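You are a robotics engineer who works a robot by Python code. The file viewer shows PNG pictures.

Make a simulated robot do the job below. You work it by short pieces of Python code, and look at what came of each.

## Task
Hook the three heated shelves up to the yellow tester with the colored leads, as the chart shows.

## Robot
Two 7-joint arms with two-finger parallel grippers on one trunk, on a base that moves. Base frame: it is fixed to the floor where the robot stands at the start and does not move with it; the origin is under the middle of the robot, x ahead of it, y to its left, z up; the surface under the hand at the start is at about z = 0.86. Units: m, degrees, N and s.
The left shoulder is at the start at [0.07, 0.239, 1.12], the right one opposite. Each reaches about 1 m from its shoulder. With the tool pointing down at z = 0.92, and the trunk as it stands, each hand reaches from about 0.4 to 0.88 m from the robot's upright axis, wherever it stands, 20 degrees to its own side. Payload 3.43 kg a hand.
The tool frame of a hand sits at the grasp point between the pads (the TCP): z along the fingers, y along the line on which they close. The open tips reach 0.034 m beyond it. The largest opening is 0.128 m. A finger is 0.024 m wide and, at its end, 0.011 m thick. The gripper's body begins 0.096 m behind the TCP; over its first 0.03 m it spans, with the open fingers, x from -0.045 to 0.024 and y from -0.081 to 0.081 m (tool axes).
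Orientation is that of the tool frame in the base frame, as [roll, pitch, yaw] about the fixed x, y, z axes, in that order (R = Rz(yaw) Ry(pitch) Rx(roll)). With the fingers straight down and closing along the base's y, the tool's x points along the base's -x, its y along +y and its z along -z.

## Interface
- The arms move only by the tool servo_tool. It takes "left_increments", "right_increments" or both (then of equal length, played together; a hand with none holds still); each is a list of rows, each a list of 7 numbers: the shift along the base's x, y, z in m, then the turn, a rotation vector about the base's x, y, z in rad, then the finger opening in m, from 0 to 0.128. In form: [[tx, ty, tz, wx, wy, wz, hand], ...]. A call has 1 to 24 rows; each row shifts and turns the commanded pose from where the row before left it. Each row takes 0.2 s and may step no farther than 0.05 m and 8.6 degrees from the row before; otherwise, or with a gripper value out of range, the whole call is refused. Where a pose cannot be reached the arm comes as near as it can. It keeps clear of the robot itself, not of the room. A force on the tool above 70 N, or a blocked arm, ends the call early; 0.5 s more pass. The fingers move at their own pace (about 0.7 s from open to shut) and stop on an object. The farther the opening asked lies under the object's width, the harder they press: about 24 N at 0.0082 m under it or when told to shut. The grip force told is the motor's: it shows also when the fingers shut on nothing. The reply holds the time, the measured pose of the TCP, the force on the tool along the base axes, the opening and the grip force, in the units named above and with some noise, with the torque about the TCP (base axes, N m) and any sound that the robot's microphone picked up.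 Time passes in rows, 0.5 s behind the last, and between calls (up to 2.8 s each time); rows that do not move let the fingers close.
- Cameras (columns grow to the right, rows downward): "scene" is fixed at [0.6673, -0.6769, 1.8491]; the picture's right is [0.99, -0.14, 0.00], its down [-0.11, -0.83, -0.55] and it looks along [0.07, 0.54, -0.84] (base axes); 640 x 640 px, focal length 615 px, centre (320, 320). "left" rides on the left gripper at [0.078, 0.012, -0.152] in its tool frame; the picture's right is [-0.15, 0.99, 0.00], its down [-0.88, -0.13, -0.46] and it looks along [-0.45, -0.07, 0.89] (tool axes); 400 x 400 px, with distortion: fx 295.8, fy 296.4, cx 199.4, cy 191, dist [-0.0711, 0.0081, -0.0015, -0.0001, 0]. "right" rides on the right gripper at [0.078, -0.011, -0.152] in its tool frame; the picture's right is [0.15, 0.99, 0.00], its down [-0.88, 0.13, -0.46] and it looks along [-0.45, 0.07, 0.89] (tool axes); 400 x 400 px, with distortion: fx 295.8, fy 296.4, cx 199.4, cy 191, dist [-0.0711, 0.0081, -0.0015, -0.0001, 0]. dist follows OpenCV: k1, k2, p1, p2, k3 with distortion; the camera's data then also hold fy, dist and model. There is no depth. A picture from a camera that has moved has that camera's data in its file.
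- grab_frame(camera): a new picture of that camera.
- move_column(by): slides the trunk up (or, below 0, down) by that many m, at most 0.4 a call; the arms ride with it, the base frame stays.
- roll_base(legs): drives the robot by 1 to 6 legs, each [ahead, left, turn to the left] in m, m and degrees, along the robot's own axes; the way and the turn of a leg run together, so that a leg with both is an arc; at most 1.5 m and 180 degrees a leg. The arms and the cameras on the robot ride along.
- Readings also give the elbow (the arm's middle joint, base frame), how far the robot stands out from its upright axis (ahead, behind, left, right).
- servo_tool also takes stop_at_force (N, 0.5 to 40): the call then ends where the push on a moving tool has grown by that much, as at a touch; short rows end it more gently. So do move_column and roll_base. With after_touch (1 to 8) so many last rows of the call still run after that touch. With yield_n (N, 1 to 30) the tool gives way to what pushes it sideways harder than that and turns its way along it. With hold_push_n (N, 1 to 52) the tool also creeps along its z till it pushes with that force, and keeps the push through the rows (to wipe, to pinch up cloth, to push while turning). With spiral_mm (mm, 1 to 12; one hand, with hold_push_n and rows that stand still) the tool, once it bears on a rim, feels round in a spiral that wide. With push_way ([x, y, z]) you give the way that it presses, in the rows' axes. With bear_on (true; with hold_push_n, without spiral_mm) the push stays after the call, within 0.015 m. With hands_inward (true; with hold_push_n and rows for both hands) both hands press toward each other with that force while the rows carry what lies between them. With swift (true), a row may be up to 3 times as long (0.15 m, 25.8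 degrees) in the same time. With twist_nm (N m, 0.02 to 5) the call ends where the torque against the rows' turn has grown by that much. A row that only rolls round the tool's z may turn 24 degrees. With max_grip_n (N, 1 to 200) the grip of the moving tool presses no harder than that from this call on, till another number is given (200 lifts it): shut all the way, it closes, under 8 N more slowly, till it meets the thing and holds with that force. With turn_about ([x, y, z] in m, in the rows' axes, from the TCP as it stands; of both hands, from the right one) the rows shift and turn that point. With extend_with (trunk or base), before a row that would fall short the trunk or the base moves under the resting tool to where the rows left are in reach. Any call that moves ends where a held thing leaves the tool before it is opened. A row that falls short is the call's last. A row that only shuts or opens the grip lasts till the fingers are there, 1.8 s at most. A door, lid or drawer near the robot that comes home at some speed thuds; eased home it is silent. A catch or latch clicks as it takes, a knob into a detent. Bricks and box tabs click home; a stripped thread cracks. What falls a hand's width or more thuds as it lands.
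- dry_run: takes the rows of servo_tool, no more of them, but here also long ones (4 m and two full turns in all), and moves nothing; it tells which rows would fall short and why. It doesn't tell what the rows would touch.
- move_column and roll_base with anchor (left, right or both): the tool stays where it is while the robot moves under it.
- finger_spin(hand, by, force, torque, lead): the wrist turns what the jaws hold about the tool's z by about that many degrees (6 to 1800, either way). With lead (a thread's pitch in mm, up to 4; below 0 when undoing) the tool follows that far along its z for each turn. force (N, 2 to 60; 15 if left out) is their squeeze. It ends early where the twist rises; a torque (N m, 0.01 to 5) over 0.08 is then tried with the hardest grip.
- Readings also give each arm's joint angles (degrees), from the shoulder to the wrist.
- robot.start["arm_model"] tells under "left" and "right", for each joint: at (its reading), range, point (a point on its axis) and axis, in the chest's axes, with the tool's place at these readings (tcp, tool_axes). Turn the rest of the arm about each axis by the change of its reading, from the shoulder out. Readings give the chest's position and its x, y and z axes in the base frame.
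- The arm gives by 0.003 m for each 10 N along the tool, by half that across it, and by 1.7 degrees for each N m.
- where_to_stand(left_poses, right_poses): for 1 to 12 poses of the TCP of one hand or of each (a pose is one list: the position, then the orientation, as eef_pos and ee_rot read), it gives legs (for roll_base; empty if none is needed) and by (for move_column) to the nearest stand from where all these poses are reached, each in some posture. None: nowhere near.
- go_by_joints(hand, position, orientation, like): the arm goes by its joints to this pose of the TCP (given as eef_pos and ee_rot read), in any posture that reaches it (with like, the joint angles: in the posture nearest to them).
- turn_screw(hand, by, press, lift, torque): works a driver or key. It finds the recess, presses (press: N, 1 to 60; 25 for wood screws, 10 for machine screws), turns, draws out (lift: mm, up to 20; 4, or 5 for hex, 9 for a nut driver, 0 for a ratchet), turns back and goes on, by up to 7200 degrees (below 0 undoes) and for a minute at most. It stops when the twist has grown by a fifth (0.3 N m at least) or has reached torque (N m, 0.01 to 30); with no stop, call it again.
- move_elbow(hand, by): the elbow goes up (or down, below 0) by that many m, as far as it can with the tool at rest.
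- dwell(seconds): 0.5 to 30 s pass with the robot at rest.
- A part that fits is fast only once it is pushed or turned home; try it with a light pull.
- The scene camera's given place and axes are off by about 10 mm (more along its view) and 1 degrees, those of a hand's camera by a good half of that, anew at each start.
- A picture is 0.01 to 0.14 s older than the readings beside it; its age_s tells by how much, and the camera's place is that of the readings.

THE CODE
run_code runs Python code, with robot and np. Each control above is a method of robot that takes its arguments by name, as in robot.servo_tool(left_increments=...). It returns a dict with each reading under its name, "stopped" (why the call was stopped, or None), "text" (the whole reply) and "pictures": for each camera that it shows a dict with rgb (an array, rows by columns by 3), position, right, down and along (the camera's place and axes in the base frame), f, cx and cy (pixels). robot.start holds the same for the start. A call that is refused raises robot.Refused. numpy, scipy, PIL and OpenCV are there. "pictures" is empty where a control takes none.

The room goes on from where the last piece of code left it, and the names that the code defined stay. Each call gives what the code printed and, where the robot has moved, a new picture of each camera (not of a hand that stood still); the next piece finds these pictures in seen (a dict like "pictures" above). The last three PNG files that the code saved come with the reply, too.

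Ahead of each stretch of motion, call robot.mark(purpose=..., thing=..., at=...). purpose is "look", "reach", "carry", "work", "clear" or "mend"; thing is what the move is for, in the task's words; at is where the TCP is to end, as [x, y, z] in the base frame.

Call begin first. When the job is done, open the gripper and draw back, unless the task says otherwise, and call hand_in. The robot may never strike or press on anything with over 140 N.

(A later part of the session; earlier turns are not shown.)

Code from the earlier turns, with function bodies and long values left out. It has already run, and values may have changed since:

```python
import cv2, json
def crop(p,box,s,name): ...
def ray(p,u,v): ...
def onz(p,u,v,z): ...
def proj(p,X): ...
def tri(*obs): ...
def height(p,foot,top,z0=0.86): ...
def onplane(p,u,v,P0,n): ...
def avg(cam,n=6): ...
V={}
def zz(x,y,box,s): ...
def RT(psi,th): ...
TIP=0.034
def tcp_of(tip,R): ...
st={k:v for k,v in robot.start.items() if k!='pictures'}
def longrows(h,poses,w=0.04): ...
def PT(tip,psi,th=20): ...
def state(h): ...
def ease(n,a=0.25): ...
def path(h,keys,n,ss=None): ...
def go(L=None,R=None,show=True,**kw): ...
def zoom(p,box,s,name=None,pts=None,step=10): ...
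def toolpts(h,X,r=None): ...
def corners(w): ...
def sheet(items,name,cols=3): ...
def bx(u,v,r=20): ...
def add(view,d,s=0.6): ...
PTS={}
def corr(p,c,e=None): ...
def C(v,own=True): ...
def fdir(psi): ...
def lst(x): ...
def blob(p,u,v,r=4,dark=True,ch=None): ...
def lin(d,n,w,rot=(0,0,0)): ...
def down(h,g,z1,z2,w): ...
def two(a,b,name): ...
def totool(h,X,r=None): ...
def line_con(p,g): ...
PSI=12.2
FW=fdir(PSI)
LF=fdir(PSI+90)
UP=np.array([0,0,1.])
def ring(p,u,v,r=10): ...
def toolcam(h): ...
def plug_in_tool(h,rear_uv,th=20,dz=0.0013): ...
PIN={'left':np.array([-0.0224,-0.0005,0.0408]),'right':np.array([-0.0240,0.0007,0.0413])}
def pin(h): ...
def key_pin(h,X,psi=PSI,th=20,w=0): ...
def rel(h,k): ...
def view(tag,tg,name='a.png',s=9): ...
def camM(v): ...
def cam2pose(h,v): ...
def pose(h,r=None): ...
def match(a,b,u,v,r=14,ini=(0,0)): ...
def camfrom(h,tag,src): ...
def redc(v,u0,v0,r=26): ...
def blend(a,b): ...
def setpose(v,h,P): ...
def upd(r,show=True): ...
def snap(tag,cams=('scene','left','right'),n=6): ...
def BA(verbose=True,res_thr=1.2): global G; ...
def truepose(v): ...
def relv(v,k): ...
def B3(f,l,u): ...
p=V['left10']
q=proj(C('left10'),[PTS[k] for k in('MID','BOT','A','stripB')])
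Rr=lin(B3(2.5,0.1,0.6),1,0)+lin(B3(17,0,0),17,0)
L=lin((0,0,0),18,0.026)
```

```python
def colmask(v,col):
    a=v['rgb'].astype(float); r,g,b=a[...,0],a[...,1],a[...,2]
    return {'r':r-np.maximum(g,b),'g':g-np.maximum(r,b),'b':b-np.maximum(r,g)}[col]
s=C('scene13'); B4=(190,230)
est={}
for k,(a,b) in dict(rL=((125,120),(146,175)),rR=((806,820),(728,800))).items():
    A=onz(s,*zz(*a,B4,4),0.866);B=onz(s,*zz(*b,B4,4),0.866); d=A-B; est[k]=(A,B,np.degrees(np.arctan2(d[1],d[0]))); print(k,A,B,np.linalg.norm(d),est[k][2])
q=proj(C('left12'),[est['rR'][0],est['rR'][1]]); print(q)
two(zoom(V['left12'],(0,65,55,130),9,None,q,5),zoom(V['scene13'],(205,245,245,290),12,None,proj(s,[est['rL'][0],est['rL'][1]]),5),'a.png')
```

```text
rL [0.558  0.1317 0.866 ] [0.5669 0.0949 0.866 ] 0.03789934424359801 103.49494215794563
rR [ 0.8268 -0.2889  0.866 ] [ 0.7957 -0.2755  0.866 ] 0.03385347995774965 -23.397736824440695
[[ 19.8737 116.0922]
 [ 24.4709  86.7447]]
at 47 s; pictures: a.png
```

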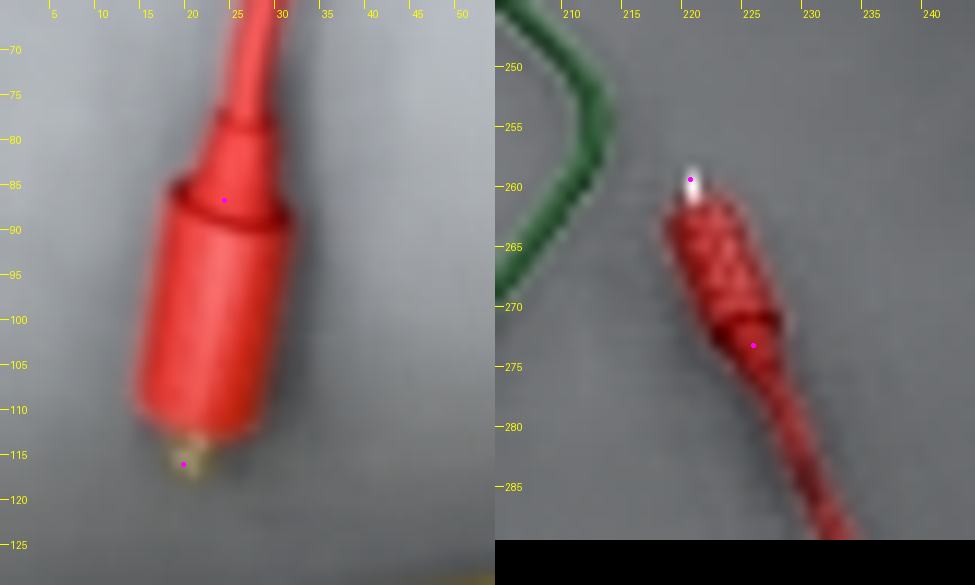

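```python
def gp(rear,psi,z,w=0.028,th=20): g=np.array(rear)+0.0098*fdir(psi); return (g[0],g[1],z,psi,th,w)
rl=onz(C('scene13'),225.5,272.6,0.866); rr=est['rR'][1]; print(rl,rr)
sl,sr=state('left'),state('right')
robot.mark(purpose='clear',thing='blue lead',at=lst(pose('right')[0]+B3(-15,0,35)))
L=lin(B3(-14,0,32),4,0.028)+lin(B3(-16,4,8),2,0.028)
Rr=lin((0,0,0),2,0.026)+lin(B3(-15,0,36),4,0.028)
go(L,Rr,show=False); print(st['stopped'],state('left'),state('right'))
L=path('left',[(0.66,-0.02,1.01,52,19,0.028),(0.575,0.085,0.93,97,20,0.028),gp(rl,103,0.89)],18,ss=[0.42,0.82,1])
Rr=path('right',[(0.815,-0.34,0.95,-8,20,0.028),(0.803,-0.283,0.92,-22,20,0.028),gp(rr,-23.4,0.89)],18,ss=[0.42,0.8,1])
t=robot.dry_run(left_increments=L,right_increments=Rr)['text']; print(t)
if t=='every row is in reach' and st['stopped'] is None:
    robot.mark(purpose='reach',thing='red lead, both plugs',at=lst(PT(gp(rl,103,0.865)[:3],103)[0]))
    go(L,Rr); print(state('left'),state('right'))
snap('14')
two(zoom(V['left14'],(160,110,235,195),8,None,proj(C('left14'),[rl,rl+0.034*fdir(103)]),5),zoom(V['right14'],(160,100,235,185),8,None,proj(C('right14'),[rr,rr+0.034*fdir(-23.4)]),5),'a.png')
```

```text
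[0.5659 0.0967 0.866 ] [ 0.7957 -0.2755  0.866 ]
None [ 0.7653 -0.1167  1.0352 12.4086 13.7046] [ 0.8482 -0.4369  0.9322 11.5533 20.106 ]
left max step 0.0311 9.8
right max step 0.0199 3.5
every row is in reach
Traceback (most recent call last):
  File "code33", line 14, in <module>
    go(L,Rr); print(state('left'),state('right'))
    ~~^^^^^^
  File "code6", line 33, in go
    return upd(robot.servo_tool(**a,**kw),show)
               ~~~~~~~~~~~~~~~~^^^^^^^^^^
Refused: row 9 steps farther than a row can; nothing moved
at 49 s; pictures: scene, right, left
```

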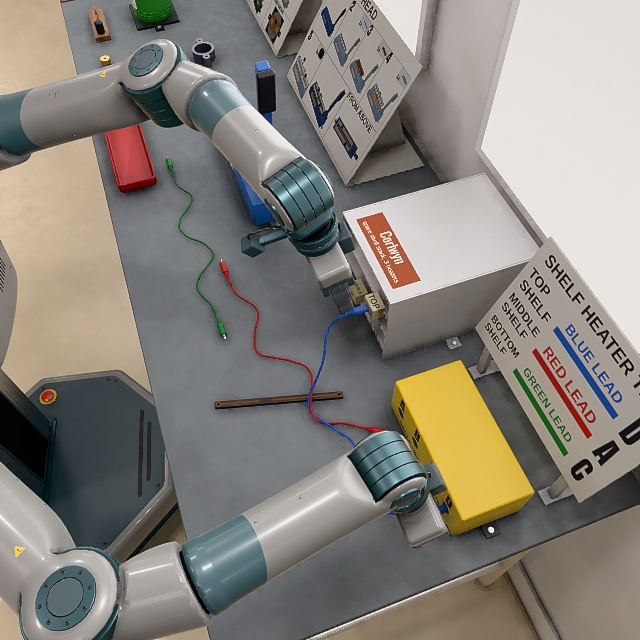

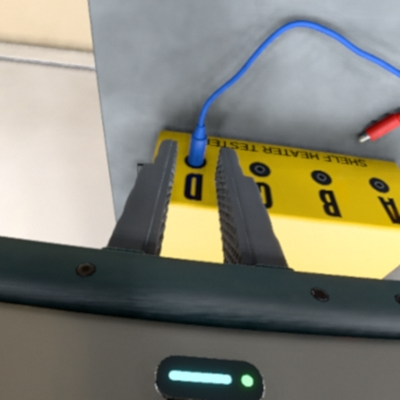

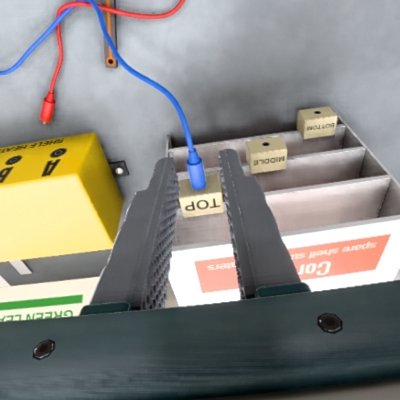

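```python
snap('14')
def fitplug(v,col,rear,psi,z=0.866,name=None,show=False):
    """fit the outline of body and boot to the colour mask; plug level at height z"""
    c=C(v); m=colmask(V[v],col); 
    def model(x):
        f=fdir(x[2]); l=fdir(x[2]+90); a=np.linspace(0,2*np.pi,24,endpoint=False); o=np.array([x[0],x[1],z])
        circ=lambda s,r: o+s*f+r*(np.outer(np.cos(a),l)+np.outer(np.sin(a),UP))
        return [proj(c,np.vstack([circ(0,0.006),circ(0.0245,0.006)])),proj(c,np.vstack([circ(0,0.0042),circ(-0.009,0.003)])),proj(c,np.vstack([circ(-0.009,0.002),circ(-0.013,0.002)]))]
    x0=np.array([rear[0],rear[1],psi]); K=8
    def cost(x,box):
        u0,v0,u1,v1=box; im=np.zeros(((v1-v0)*K,(u1-u0)*K),np.uint8)
        for q in model(x): cv2.fillConvexPoly(im,cv2.convexHull((((q-[u0,v0])+0.5)*K*16-8).astype(np.int32)),255,shift=4)
        im=cv2.resize(im,(u1-u0,v1-v0),interpolation=cv2.INTER_AREA)/255.; im=cv2.GaussianBlur(im,(0,0),0.8)
        return im
    from scipy.optimize import minimize
    x=x0
    for it in range(2):
        q=np.vstack(model(x)); pad=10 if it==0 else 5; N=m.shape[0]
        box=(max(0,int(q[:,0].min())-pad),max(0,int(q[:,1].min())-pad),min(N,int(q[:,0].max())+pad),min(N,int(q[:,1].max())+pad))
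        a=m[box[1]:box[3],box[0]:box[2]]; hi=np.percentile(a[a>a.max()*0.4],35); lo=np.percentile(a,40); a=np.clip((a-lo)/(hi-lo),0,1)
        sc_=np.array([0.002,0.002,4]); xs=x.copy()
        r=minimize(lambda y:((cost(xs+y*sc_,box)-a)**2).sum(),np.zeros(3),method='Nelder-Mead',options=dict(initial_simplex=np.vstack([np.zeros(3),np.eye(3)]),xatol=0.02,fatol=0.01))
        x=xs+r.x*sc_
    pts=np.vstack([cv2.convexHull(q.astype(np.float32))[:,0][::2] for q in model(x)[:2]])
    im=zoom(V[v],(box[0]-5,box[1]-5,box[2]+5,box[3]+5),8,None,pts,5)
    print(v,col,'rear',x[:2],'psi',x[2].round(1),'cost',round(r.fun,1))
    return np.array([x[0],x[1],z]),x[2],im
a=onz(C('left14'),50.5,100,0.866); b=onz(C('left14'),44.5,126,0.866); print(a,b)
rr,pr,i1=fitplug('left14','r',a,-23); rr2,pr2,i2=fitplug('right14','r',rr,pr); rl,pl_,i3=fitplug('scene14','r',rl,103)
two(i1,i2,'a.png'); i3.save('b.png')
```

```text
[ 0.7967 -0.273   0.866 ] [ 0.8298 -0.2877  0.866 ]
left14 r rear [ 0.7971 -0.2748] psi -23.1 cost 23.0
right14 r rear [ 0.7957 -0.2759] psi -22.6 cost 5.4
scene14 r rear [0.5663 0.0974] psi 105.2 cost 13.0
at 49 s; pictures: a.png, b.png
```

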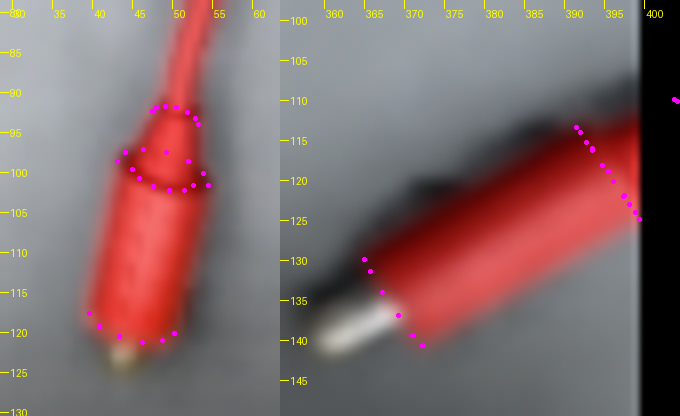

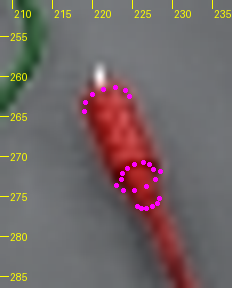

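```python
rr=(rr+rr2)/2; pr=-23
def ok(L,Rr):
    for X in(L,Rr):
        if X is None: continue
        a=np.array(X)
        if np.linalg.norm(a[:,:3],axis=1).max()>0.0499 or np.degrees(np.linalg.norm(a[:,3:6],axis=1).max())>8.58: print('too fast'); return False
    kw={k:v for k,v in(('left_increments',L),('right_increments',Rr)) if v is not None}
    t=robot.dry_run(**kw)['text']; print(t); return t=='every row is in reach'
L=path('left',[(0.66,-0.02,1.01,54,19,0.028),(0.575,0.085,0.93,96,20,0.028),gp(rl,104,0.89)],21,ss=[0.42,0.82,1])
Rr=path('right',[(0.815,-0.34,0.95,-8,20,0.028),(0.803,-0.283,0.92,-22,20,0.028),gp(rr,pr,0.89)],21,ss=[0.42,0.8,1])
if ok(L,Rr):
    robot.mark(purpose='reach',thing='red lead, both plugs',at=lst(PT(gp(rl,104,0.865)[:3],104)[0]))
    go(L,Rr); print(state('left'),state('right'))
    snap('15')
    rl,pl_,i1=fitplug('left15','r',rl,104); rr,pr,i2=fitplug('right15','r',rr,pr); two(i1,i2,'a.png')
```

```text
left max step 0.0267 7.6
right max step 0.0169 3.0
every row is in reach
time_s: 54.3
left_eef_pos: [0.5667, 0.0973, 0.9214]
left_ee_rot: [180.0, 20.0, -76.1]
left_contact_force: [1.0, -0.8, 0.0]
left_ft_torque: [-0.01, 0.01, -0.03]
left_width: 0.0279
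left_gripper_force: 0.1
left_joint angles: [110.9, 16.7, -112.7, 109.3, -72.2, 88.4, 9.2]
left_elbow: [0.5259, 0.3309, 1.258]
right_eef_pos: [0.7974, -0.2739, 0.923]
right_ee_rot: [179.9, 19.9, 157.3]
right_contact_force: [0.6, -1.6, -0.2]
right_ft_torque: [-0.01, 0.0, -0.01]
right_width: 0.0276
right_gripper_force: 0.1
right_joint angles: [99.8, 38.7, -101.7, 91.0, -102.1, 78.9, -103.4]
right_elbow: [0.4796, -0.4822, 1.1759]
left joints allow a turn about the tool's z of: [180.0, -180.0]
right joints allow a turn about the tool's z of: [280.0, -70.0]
[  0.5641   0.1084   0.8895 103.9316  20.0673] [  0.8074  -0.2777   0.8906 -22.6474  19.9275]
left15 r rear [0.5663 0.0986] psi 105.1 cost 54.1
right15 r rear [ 0.7969 -0.2743] psi -23.6 cost 42.5
at 54 s; pictures: scene, right, left, a.png
```

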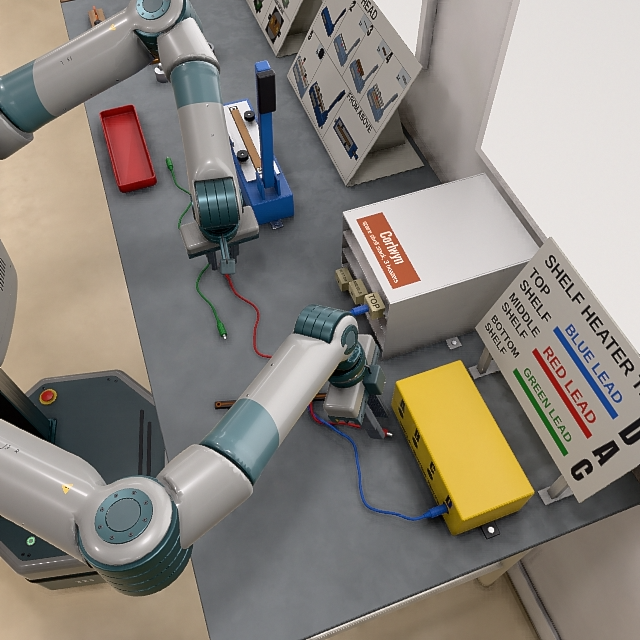

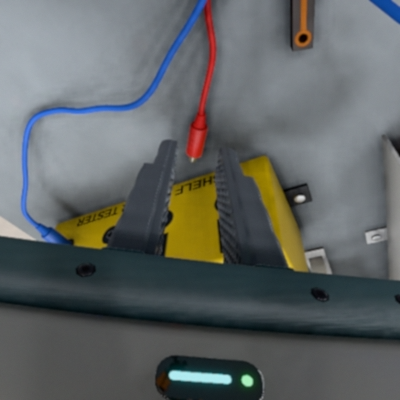

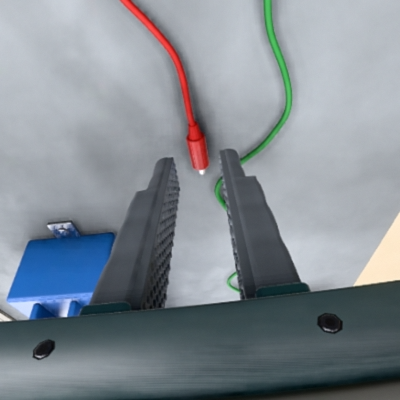

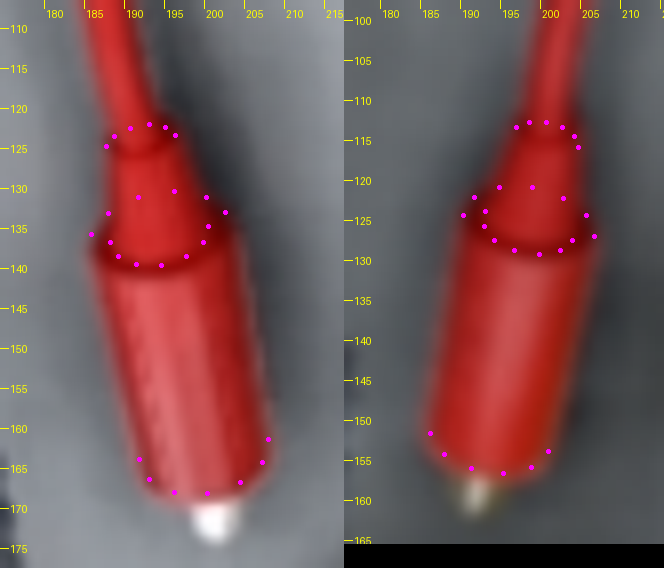

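```python
for uv in((243,158),(232,168),(258,148)):
    X=onz(C('left15'),*uv,0.863)-np.array(gp(rl,pl_,0.863)[:3]); print('green rel',(X@fdir(pl_)).round(4),(X@fdir(pl_+90)).round(4))
def descend(h,rear,psi,w=0.024):
    return path(h,[gp(rear,psi,0.8675,w)],4)+lin((0,0,-0.0029),3,w)
L=descend('left',rl,pl_);Rr=descend('right',rr,pr)
go(L,Rr,stop_at_force=2.5); print(state('left'),state('right'))
snap('16',('left','right'))
rl,pl_,i1=fitplug('left16','r',rl,pl_); rr,pr,i2=fitplug('right16','r',rr,pr); two(i1,i2,'a.png')
def ingrip(h,rear,psi):
    s=state(h); d=rear-s[:3]; print(h,'rear ahead',(d@fdir(s[3])*1000).round(1),'left',(d@fdir(s[3]+90)*1000).round(1),'up',(d[2]*1000).round(1),'dpsi',round(psi-s[3],1))
ingrip('left',rl,pl_);ingrip('right',rr,pr)
```

```text
green rel 0.0193 0.032
green rel 0.0277 0.0231
green rel 0.0119 0.0434
left max step 0.0073 0.4
right max step 0.0077 0.3
time_s: 56.6
left_eef_pos: [0.5672, 0.0952, 0.8968]
left_ee_rot: [-179.8, 19.9, -75.1]
left_contact_force: [-0.5, 0.0, -1.5]
left_ft_torque: [0.0, -0.01, -0.01]
left_width: 0.0246
left_gripper_force: 0.0
left_joint angles: [108.7, 16.1, -113.9, 109.1, -74.4, 86.9, 11.0]
left_elbow: [0.5321, 0.328, 1.2456]
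right_eef_pos: [0.7945, -0.2748, 0.8963]
right_ee_rot: [180.0, 20.3, 156.0]
right_contact_force: [1.1, 0.1, 0.0]
right_ft_torque: [0.0, 0.01, 0.01]
right_width: 0.0246
right_gripper_force: 0.1
right_joint angles: [97.7, 38.7, -102.5, 91.6, -104.5, 77.5, -100.6]
right_elbow: [0.4838, -0.484, 1.1653]
left joints allow a turn about the tool's z of: [180.0, -180.0]
right joints allow a turn about the tool's z of: [280.0, -70.0]
[  0.5646   0.107    0.8643 104.7812  19.9137] [  0.8051  -0.2788   0.8642 -24.0203  20.3008]
left16 r rear [0.5667 0.0983] psi 104.9 cost 69.5
right16 r rear [ 0.7967 -0.2749] psi -23.9 cost 51.1
left rear ahead -8.9 left 0.1 up 1.7 dpsi 0.2
right rear ahead -9.3 left 0.2 up 1.8 dpsi 0.1
at 57 s; pictures: scene, right, left, a.png
```

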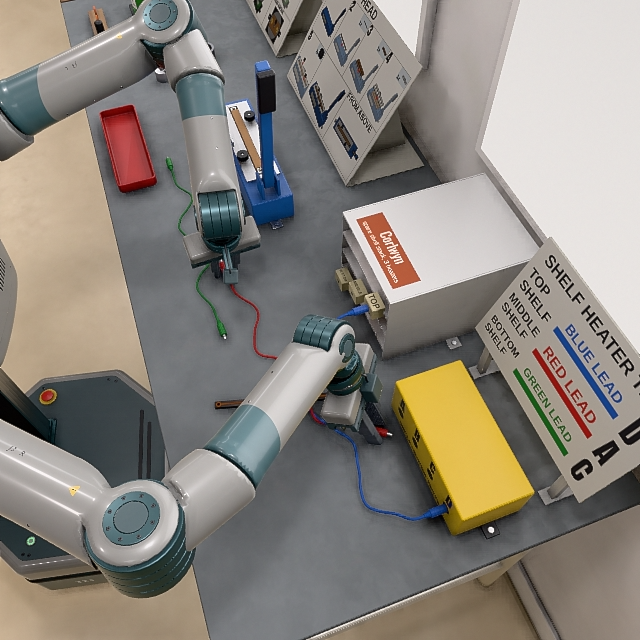

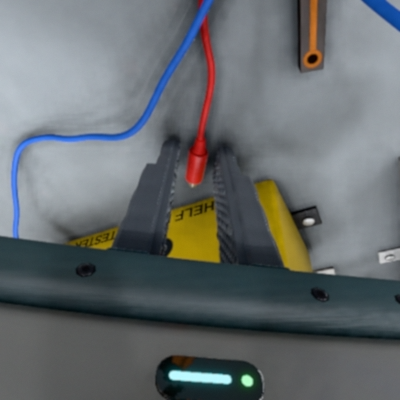

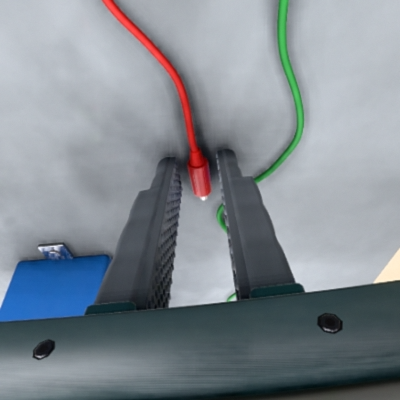

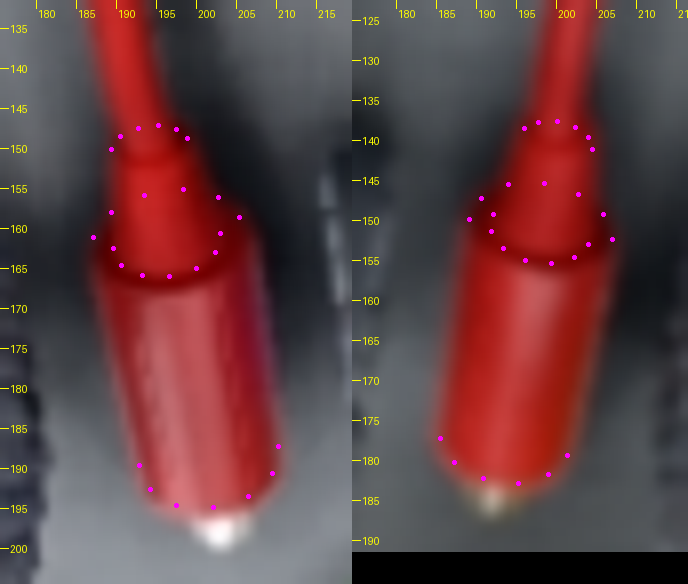

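```python
L=lin(0.0015*fdir(105)+[0,0,0.0002],1,0.02)+lin((0,0,0),3,0.0); Rr=lin(0.0005*fdir(-24)+[0,0,0.0002],1,0.02)+lin((0,0,0),3,0.0)
go(L,Rr); print(state('left'),state('right'))
snap('17',('left','right'))
two(zoom(V['left17'],(175,135,225,205),10,None,None,5),zoom(V['right17'],(175,125,225,195),10,None,None,5),'a.png')
```

```text
time_s: 57.6
left_eef_pos: [0.5666, 0.0984, 0.896]
left_ee_rot: [-179.9, 20.1, -74.8]
left_contact_force: [-0.1, -1.0, -0.3]
left_mean force: [-0.24, -0.28, -0.15]
left_ft_torque: [-0.01, 0.03, 0.01]
left_width: 0.0113
left_gripper_force: 23.8
left_joint angles: [108.7, 16.3, -113.9, 109.3, -74.3, 86.9, 11.3]
left_elbow: [0.531, 0.3313, 1.2433]
right_eef_pos: [0.7936, -0.274, 0.8964]
right_ee_rot: [179.9, 20.2, 156.0]
right_contact_force: [0.2, 0.8, -0.1]
right_mean force: [0.04, -0.36, 0.38]
right_ft_torque: [0.03, 0.02, 0.03]
right_width: 0.0112
right_gripper_force: 23.8
right_joint angles: [97.8, 38.6, -102.5, 91.6, -104.4, 77.6, -100.6]
right_elbow: [0.4804, -0.4817, 1.1641]
left joints allow a turn about the tool's z of: [180.0, -180.0]
right joints allow a turn about the tool's z of: [280.0, -70.0]
[  0.5638   0.1102   0.8649 105.2305  20.1525] [  0.805   -0.2787   0.8652 -24.0079  20.1863]
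at 58 s; pictures: scene, right, left, a.png
```

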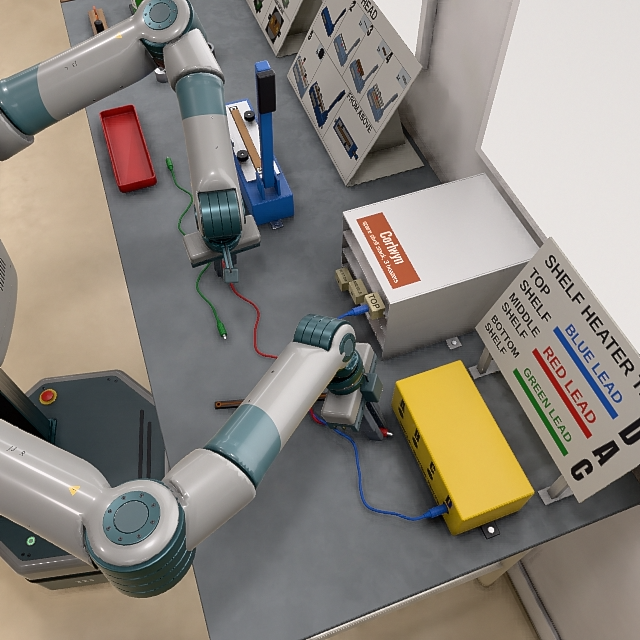

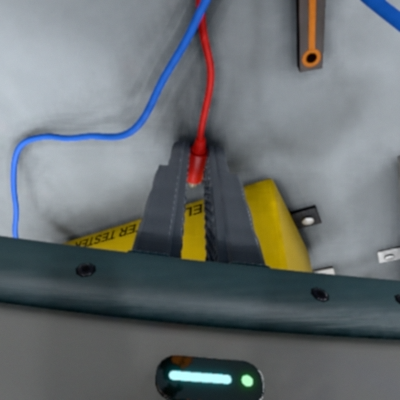

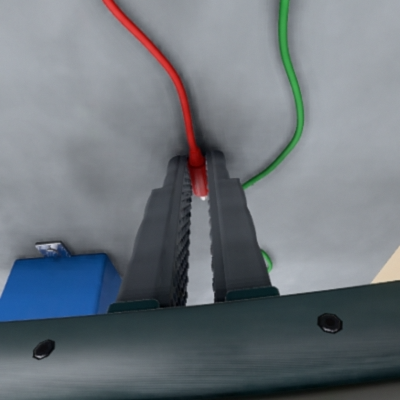

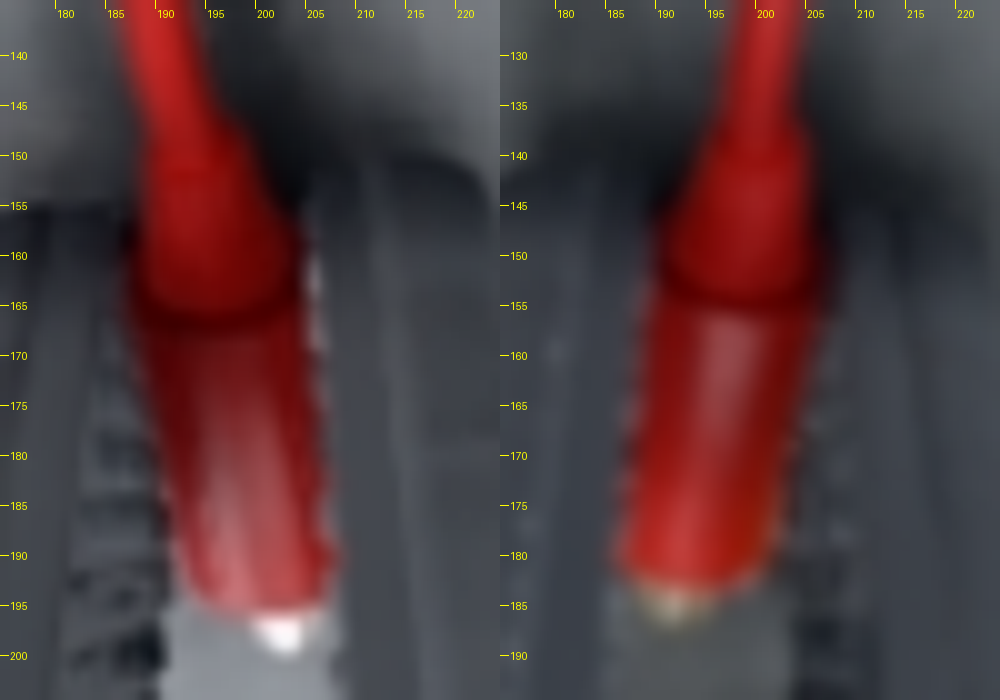

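```python
def setpin(h,tv,dz):
    rear,fw,up=plug_in_tool(h,tv,20,dz); PIN[h]=rear; print(h,'pin',rear,((rear-[0,0,TIP])@fw*1000).round(1))
setpin('left',(203.2,197.4),0.0009); setpin('right',(191.9,185.8),0.0013)
L=path('left',[(0.572,0.10,0.905,99,20,0),(0.67,-0.015,0.965,52,20,0),key_pin('left',PTS['MID']-0.035*FW+0.005*UP,PSI+4),key_pin('left',PTS['MID']-0.007*FW)],22,ss=[0.12,0.5,0.85,1])
Rr=path('right',[(0.798,-0.277,0.885,-19,20,0),(0.793,-0.276,0.90,-3,20,0),key_pin('right',PTS['A']-0.02*FW+0.001*UP,PSI-1),key_pin('right',PTS['A']-0.007*FW)],22,ss=[0.2,0.5,0.85,1])
if ok(L,Rr):
    robot.mark(purpose='carry',thing='red lead to the middle shelf and socket A',at=lst(PT(key_pin('left',PTS['MID']-0.007*FW)[:3],PSI)[0]))
    go(L,Rr); print(state('left'),state('right'),rel('left','MID'),rel('right','A'))
    snap('18'); view('18',{'left':'MID','right':'A'})
```

```text
left pin [-0.0244  0.      0.0419] 25.6
right pin [-0.0241  0.0002  0.0414] 25.2
left max step 0.0299 8.6
right max step 0.0052 3.6
too fast
at 58 s; pictures: none, as the robot has not moved
```

```python
L=path('left',[(0.572,0.10,0.905,99,20,0),(0.67,-0.015,0.965,53,20,0),key_pin('left',PTS['MID']-0.035*FW+0.005*UP,PSI+4),key_pin('left',PTS['MID']-0.007*FW)],24,ss=[0.12,0.5,0.85,1])
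Rr=path('right',[(0.798,-0.277,0.885,-19,20,0),(0.793,-0.276,0.90,-3,20,0),key_pin('right',PTS['A']-0.02*FW+0.001*UP,PSI-1),key_pin('right',PTS['A']-0.007*FW)],24,ss=[0.2,0.5,0.85,1])
if ok(L,Rr):
    robot.mark(purpose='carry',thing='red lead to the middle shelf and socket A',at=lst(PT(key_pin('left',PTS['MID']-0.007*FW)[:3],PSI)[0]))
    go(L,Rr); print(state('left'),state('right'),rel('left','MID'),rel('right','A'))
    snap('18'); view('18',{'left':'MID','right':'A'})
```

```text
left max step 0.0277 7.7
right max step 0.0049 3.3
every row is in reach
time_s: 62.8
left_eef_pos: [0.7518, -0.0557, 0.9753]
left_ee_rot: [-179.9, 19.7, -167.9]
left_contact_force: [0.2, -0.2, -0.9]
left_ft_torque: [-0.04, -0.02, -0.02]
left_width: 0.0113
left_gripper_force: 23.9
left_joint angles: [106.4, 4.7, -102.4, 81.4, -92.2, 80.8, -91.1]
left_elbow: [0.5455, 0.2442, 1.2372]
right_eef_pos: [0.8025, -0.2756, 0.9288]
right_ee_rot: [-179.9, 20.2, -167.8]
right_contact_force: [0.1, -0.5, 0.4]
right_ft_torque: [0.01, 0.0, 0.05]
right_width: 0.0112
right_gripper_force: 23.7
right_joint angles: [98.6, 43.4, -99.1, 90.1, -95.9, 70.1, -143.8]
right_elbow: [0.4607, -0.5079, 1.1701]
left joints allow a turn about the tool's z of: [80.0, -260.0]
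right joints allow a turn about the tool's z of: [320.0, -20.0]
[ 0.7632 -0.0536  0.9434 12.0634 19.6924] [ 0.8138 -0.2738  0.8969 12.1921 20.2374] [-8.8 -2.3 -1. ] [-6.8 -1.9 -0.1]
left hole [207.9266 206.0541] pin [203.2 197.4] pin ahead [204.7584 205.4297]
right hole [193.2523 192.1859] pin [191.9 185.8] pin ahead [190.8462 191.7808]
at 63 s; pictures: scene, right, left, a.png
```

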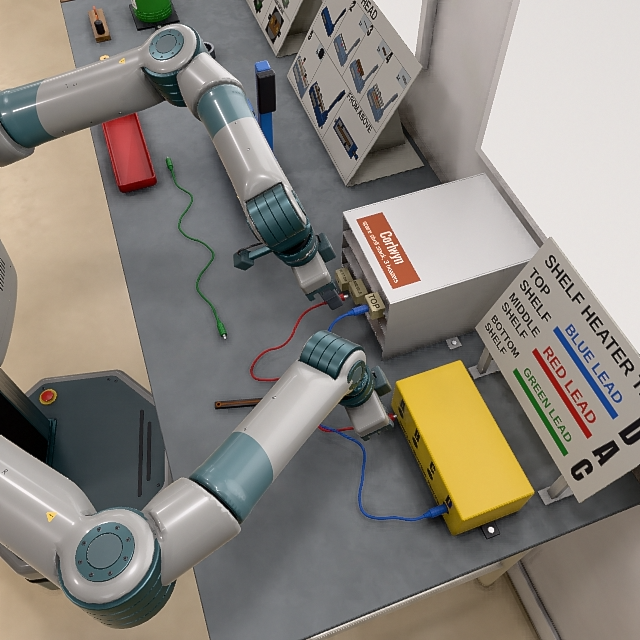

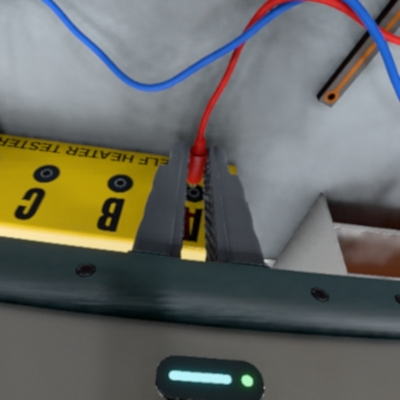

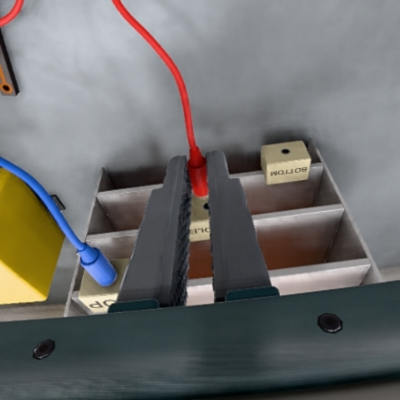

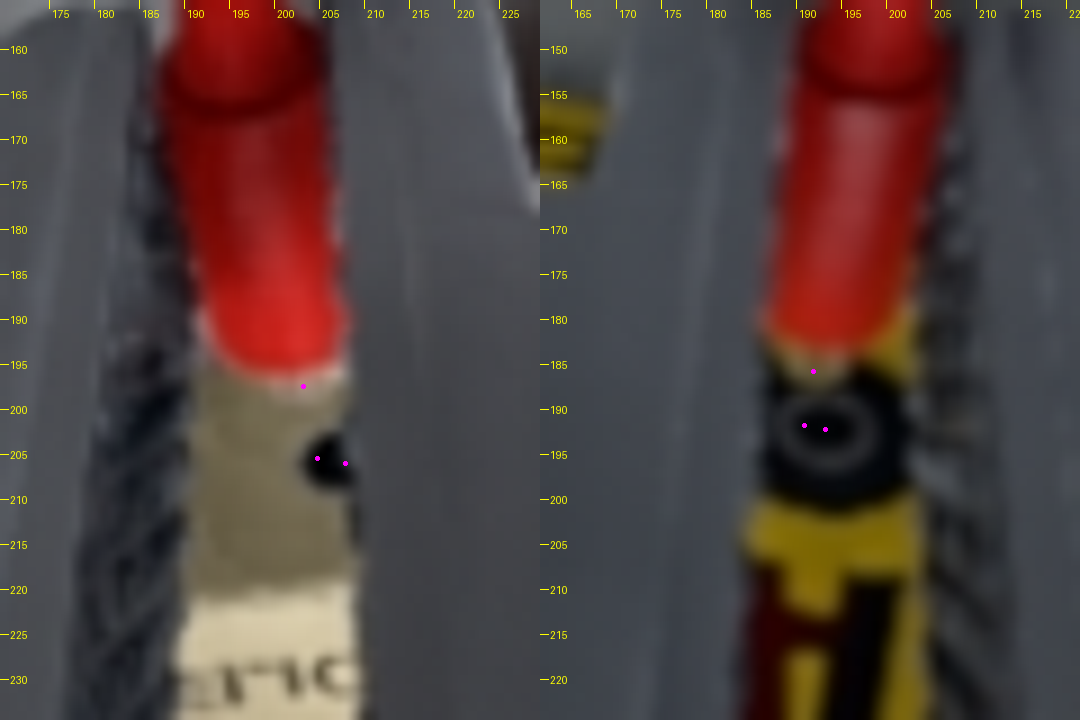

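```python
p=V['left18']; q=proj(C('left18'),[PTS[k] for k in('BOT','stripB')]); print(q,blob(p,*q[0],5),blob(p,*q[1],4))
add('left18',{'MID':(207.4,205.7,.4),'BOT':blob(p,*q[0],5)+(.3,),'stripB':blob(p,*q[1],4)+(.5,)})
p=V['right18']; q=proj(C('right18'),[PTS[k] for k in('C','B','stripB')]); print(q,ring(p,*q[0],15),ring(p,*q[1],15),blob(p,*q[2],4))
add('right18',{'A':(193.3,192.4,.4),'C':ring(p,*q[0],15)+(.3,),'B':ring(p,*q[1],15)+(.3,),'stripB':blob(p,*q[2],4)+(.5,)})
BA(['A','MID']); print(relv('left18','MID'),relv('right18','A'))
crop(V['scene18'],(320,270,380,330),12,'a.png')
```

```text
[[285.155  151.2597]
 [  6.314   88.1894]] (np.float64(285.05), np.float64(150.93)) (np.float64(5.67), np.float64(87.55))
[[ 46.1943 172.6955]
 [119.9284 182.5284]
 [331.471   96.8238]] (np.float64(46.08), np.float64(173.3)) (np.float64(119.98), np.float64(183.0)) (np.float64(330.99), np.float64(96.27))
cost 25.2 n 195 G [0.8599 0.0114 0.0007 0.0345]
scene [-5.4  5.6  2.8] [ 0.11 -0.49  0.14]
left [-0.8 -1.5 10.6] [0.17 0.26 0.05]
right [ 2.2  4.2 -4.5] [-0.56  0.13  0.11]
A [ 0.8447 -0.265   0.8985] [0.5 0.4 0.8]
MID [ 0.7963 -0.0442  0.9452] [0.5 0.3 0.8]
[-8.4 -2.  -1. ] [-6.9 -1.9 -0.3]
at 63 s; pictures: a.png
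```

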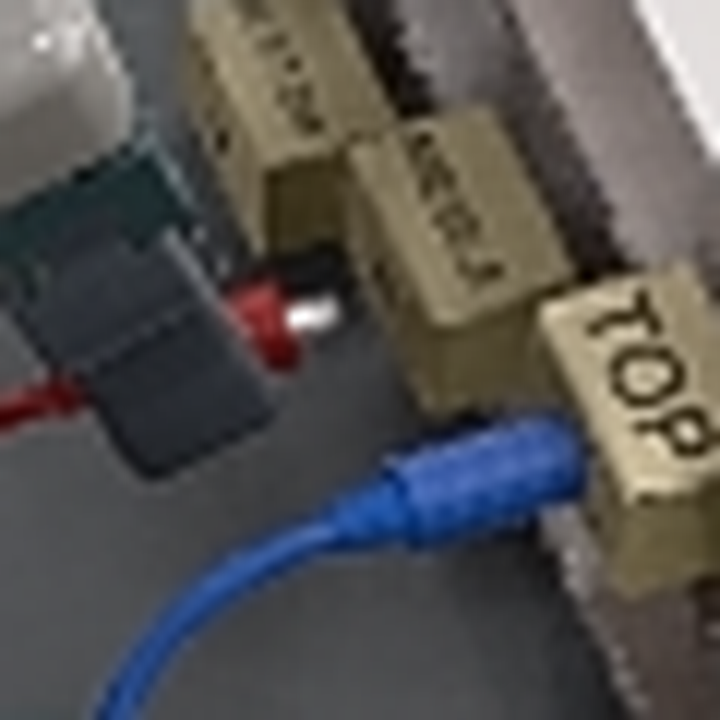

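```python
X,e=tri((C('scene18'),347.5,295.5),(C('left18'),203.2,197.2)); d=X-PTS['MID']; print(np.array([d@FW,d@LF,d[2]])*1000,e, proj(C('scene18'),[PTS['MID'],PTS['MID']+B3(-8.4,-2,-1)]))
```

```text
[-8.5465 -2.0094 -1.0548] [0.0, 0.0] [[351.5415 292.9731]
 [347.5741 295.4582]]
at 63 s; pictures: none, as the robot has not moved
```

```python
robot.mark(purpose='work',thing='red plugs into the middle shelf socket and tester socket A',at=lst(pose('left')[0]+B3(18,2,1)))
L=lin(B3(3.9,2.0,1.0),2,0)+lin(B3(18,0,0),18,0)
Rr=lin(B3(2.4,1.9,0.3),2,0)+lin(B3(18,0,0),18,0)
r=go(L,Rr,stop_at_force=13); print(rel('left','MID'),rel('right','A'))
snap('19'); view('19',{'left':'MID','right':'A'})
```

```text
time_s: 67.2
left_eef_pos: [0.7687, -0.0502, 0.9766]
left_ee_rot: [179.9, 18.9, -168.1]
left_contact_force: [-12.3, -0.6, -0.7]
left_ft_torque: [0.0, 0.41, 0.05]
left_width: 0.0113
left_gripper_force: 23.6
left_joint angles: [105.4, 4.3, -102.3, 76.7, -91.4, 80.8, -95.6]
left_elbow: [0.5466, 0.2367, 1.2315]
right_eef_pos: [0.8167, -0.2703, 0.9283]
right_ee_rot: [-179.9, 19.2, -167.8]
right_contact_force: [-10.9, -1.0, -0.3]
right_ft_torque: [-0.02, 0.38, 0.05]
right_width: 0.0112
right_gripper_force: 25.0
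right_joint angles: [98.0, 40.5, -98.7, 85.0, -94.4, 70.8, -146.5]
right_elbow: [0.474, -0.4942, 1.1666]
left joints allow a turn about the tool's z of: [70.0, -270.0]
right joints allow a turn about the tool's z of: [320.0, -20.0]
heard: snap, snap
[ 8.5 -0.2 -0.7] [ 8.6  0.5 -1. ]
left hole [201.8527 189.7977] pin [203.1835 197.3857] pin ahead [201.5579 189.0526]
right hole [192.5441 178.5695] pin [191.9211 185.8091] pin ahead [193.3378 177.7052]
at 67 s; pictures: scene, right, left, a.png
```

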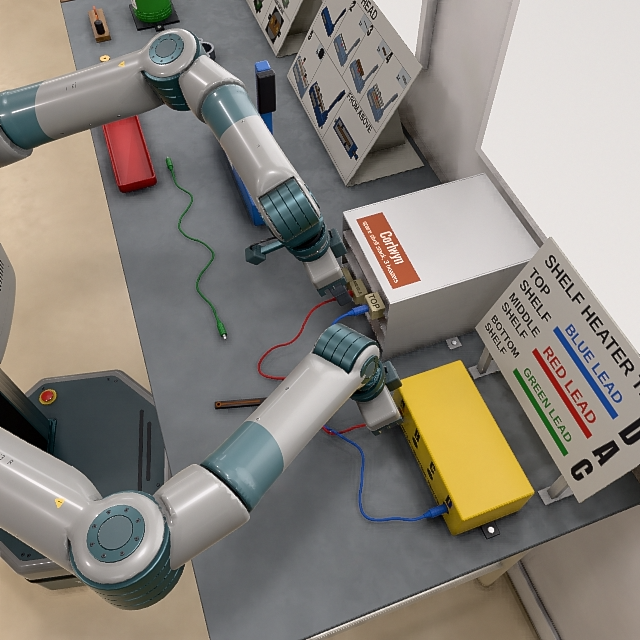

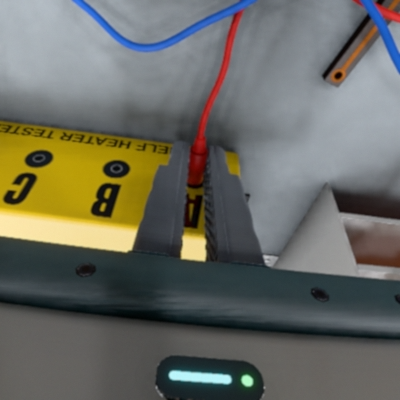

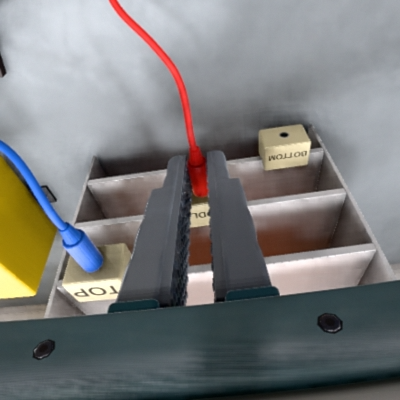

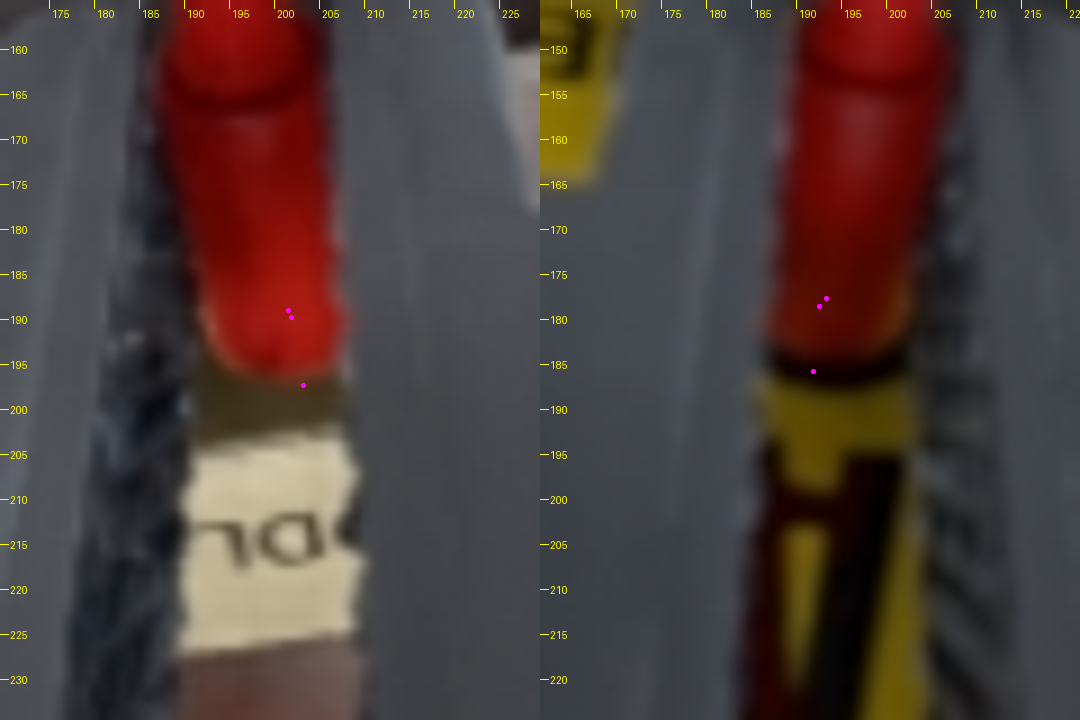

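```python
L=lin(B3(-4.5,0,0),2,0)+lin(B3(-1.8,0,0),2,0)+lin((0,0,0),2,0)
Rr=lin(B3(-4.3,0,0),2,0)+lin(B3(-1.7,0,0),2,0)+lin((0,0,0),2,0)
r=go(L,Rr); print(rel('left','MID'),rel('right','A'))
snap('20'); view('20',{'left':'MID','right':'A'})
s=C('scene20')
gl,pgl,i1=fitplug('scene20','g',onz(s,170,166.5,0.866),101); gr,pgr,i2=fitplug('scene20','g',onz(s,219.5,323,0.866),-80); two(i1,i2,'b.png')
```

```text
time_s: 68.4
left_eef_pos: [0.7682, -0.0502, 0.9762]
left_ee_rot: [-179.8, 19.7, -167.9]
left_contact_force: [1.1, -1.5, 0.4]
left_mean force: [-0.31, -0.43, 1.05]
left_ft_torque: [-0.04, -0.06, -0.04]
left_width: 0.0113
left_gripper_force: 24.3
left_joint angles: [105.9, 4.7, -102.4, 78.6, -92.3, 80.5, -93.9]
left_elbow: [0.5461, 0.2419, 1.2355]
right_eef_pos: [0.8163, -0.2703, 0.9279]
right_ee_rot: [-179.8, 20.1, -167.9]
right_contact_force: [1.7, -1.0, 0.7]
right_mean force: [-0.13, -0.03, 1.2]
right_ft_torque: [-0.02, 0.0, -0.04]
right_width: 0.0112
right_gripper_force: 23.8
right_joint angles: [98.2, 41.4, -98.7, 86.8, -95.4, 70.3, -145.2]
right_elbow: [0.469, -0.5015, 1.1671]
left joints allow a turn about the tool's z of: [70.0, -270.0]
right joints allow a turn about the tool's z of: [320.0, -20.0]
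[ 9.  -1.2 -0.5] [ 7.8 -0.2 -1.3]
left hole [203.2891 189.0022] pin [203.1835 197.3857] pin ahead [201.4833 188.6581]
right hole [193.3551 179.8097] pin [191.9211 185.8091] pin ahead [193.1765 178.5367]
scene20 g rear [0.4557 0.4193] psi 102.6 cost 12.3
scene20 g rear [ 0.5472 -0.0215] psi -74.4 cost 16.1
at 68 s; pictures: scene, a.png, b.png
```

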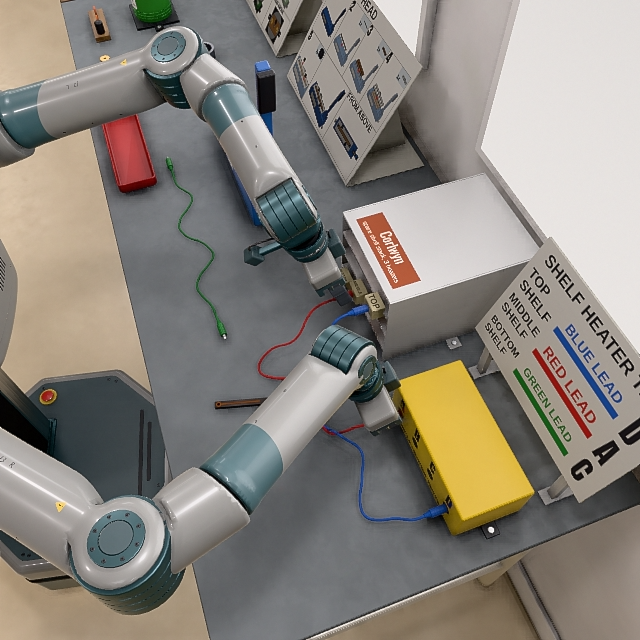

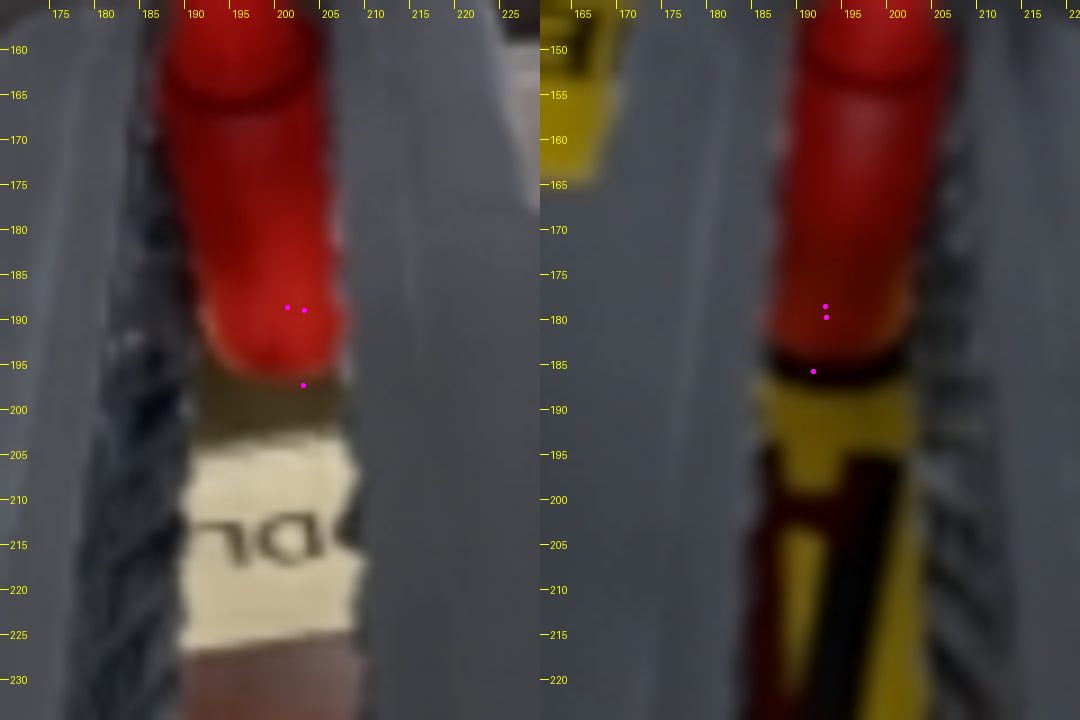

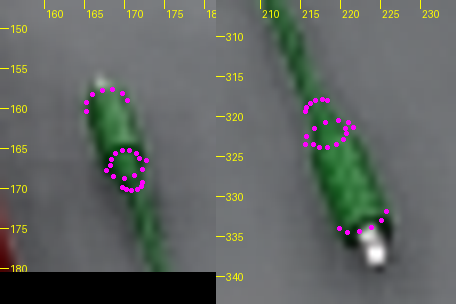

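```python
L=lin(B3(-1.3,0,0),1,0)+lin((0,0,0),3,0)
r=go(L,L); print(rel('left','MID'),rel('right','A'))
snap('21',('left','right')); view('21',{'left':'MID','right':'A'})
```

```text
time_s: 69.3
left_eef_pos: [0.7685, -0.0516, 0.9757]
left_ee_rot: [-179.7, 20.0, -167.8]
left_contact_force: [4.1, 0.4, 0.5]
left_mean force: [3.71, -0.09, 1.39]
left_ft_torque: [-0.01, -0.13, -0.04]
left_width: 0.0113
left_gripper_force: 24.2
left_joint angles: [106.0, 4.8, -102.5, 78.9, -92.6, 80.5, -93.5]
left_elbow: [0.546, 0.2434, 1.2351]
right_eef_pos: [0.8175, -0.2706, 0.9285]
right_ee_rot: [-179.9, 20.4, -167.8]
right_contact_force: [4.4, -0.6, 0.9]
right_mean force: [4.69, -0.01, 1.78]
right_ft_torque: [-0.02, -0.15, -0.06]
right_width: 0.0112
right_gripper_force: 23.6
right_joint angles: [98.2, 41.7, -98.7, 87.3, -95.7, 70.1, -144.9]
right_elbow: [0.4709, -0.5017, 1.1696]
left joints allow a turn about the tool's z of: [70.0, -270.0]
right joints allow a turn about the tool's z of: [320.0, -20.0]
[ 8.5 -0.5 -0.4] [ 8.8 -0.8 -0.8]
left hole [202.3749 189.6274] pin [203.1835 197.3857] pin ahead [201.6148 189.2663]
right hole [194.428  178.5698] pin [191.9211 185.8091] pin ahead [193.3585 177.6556]
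at 69 s; pictures: scene, a.png
```

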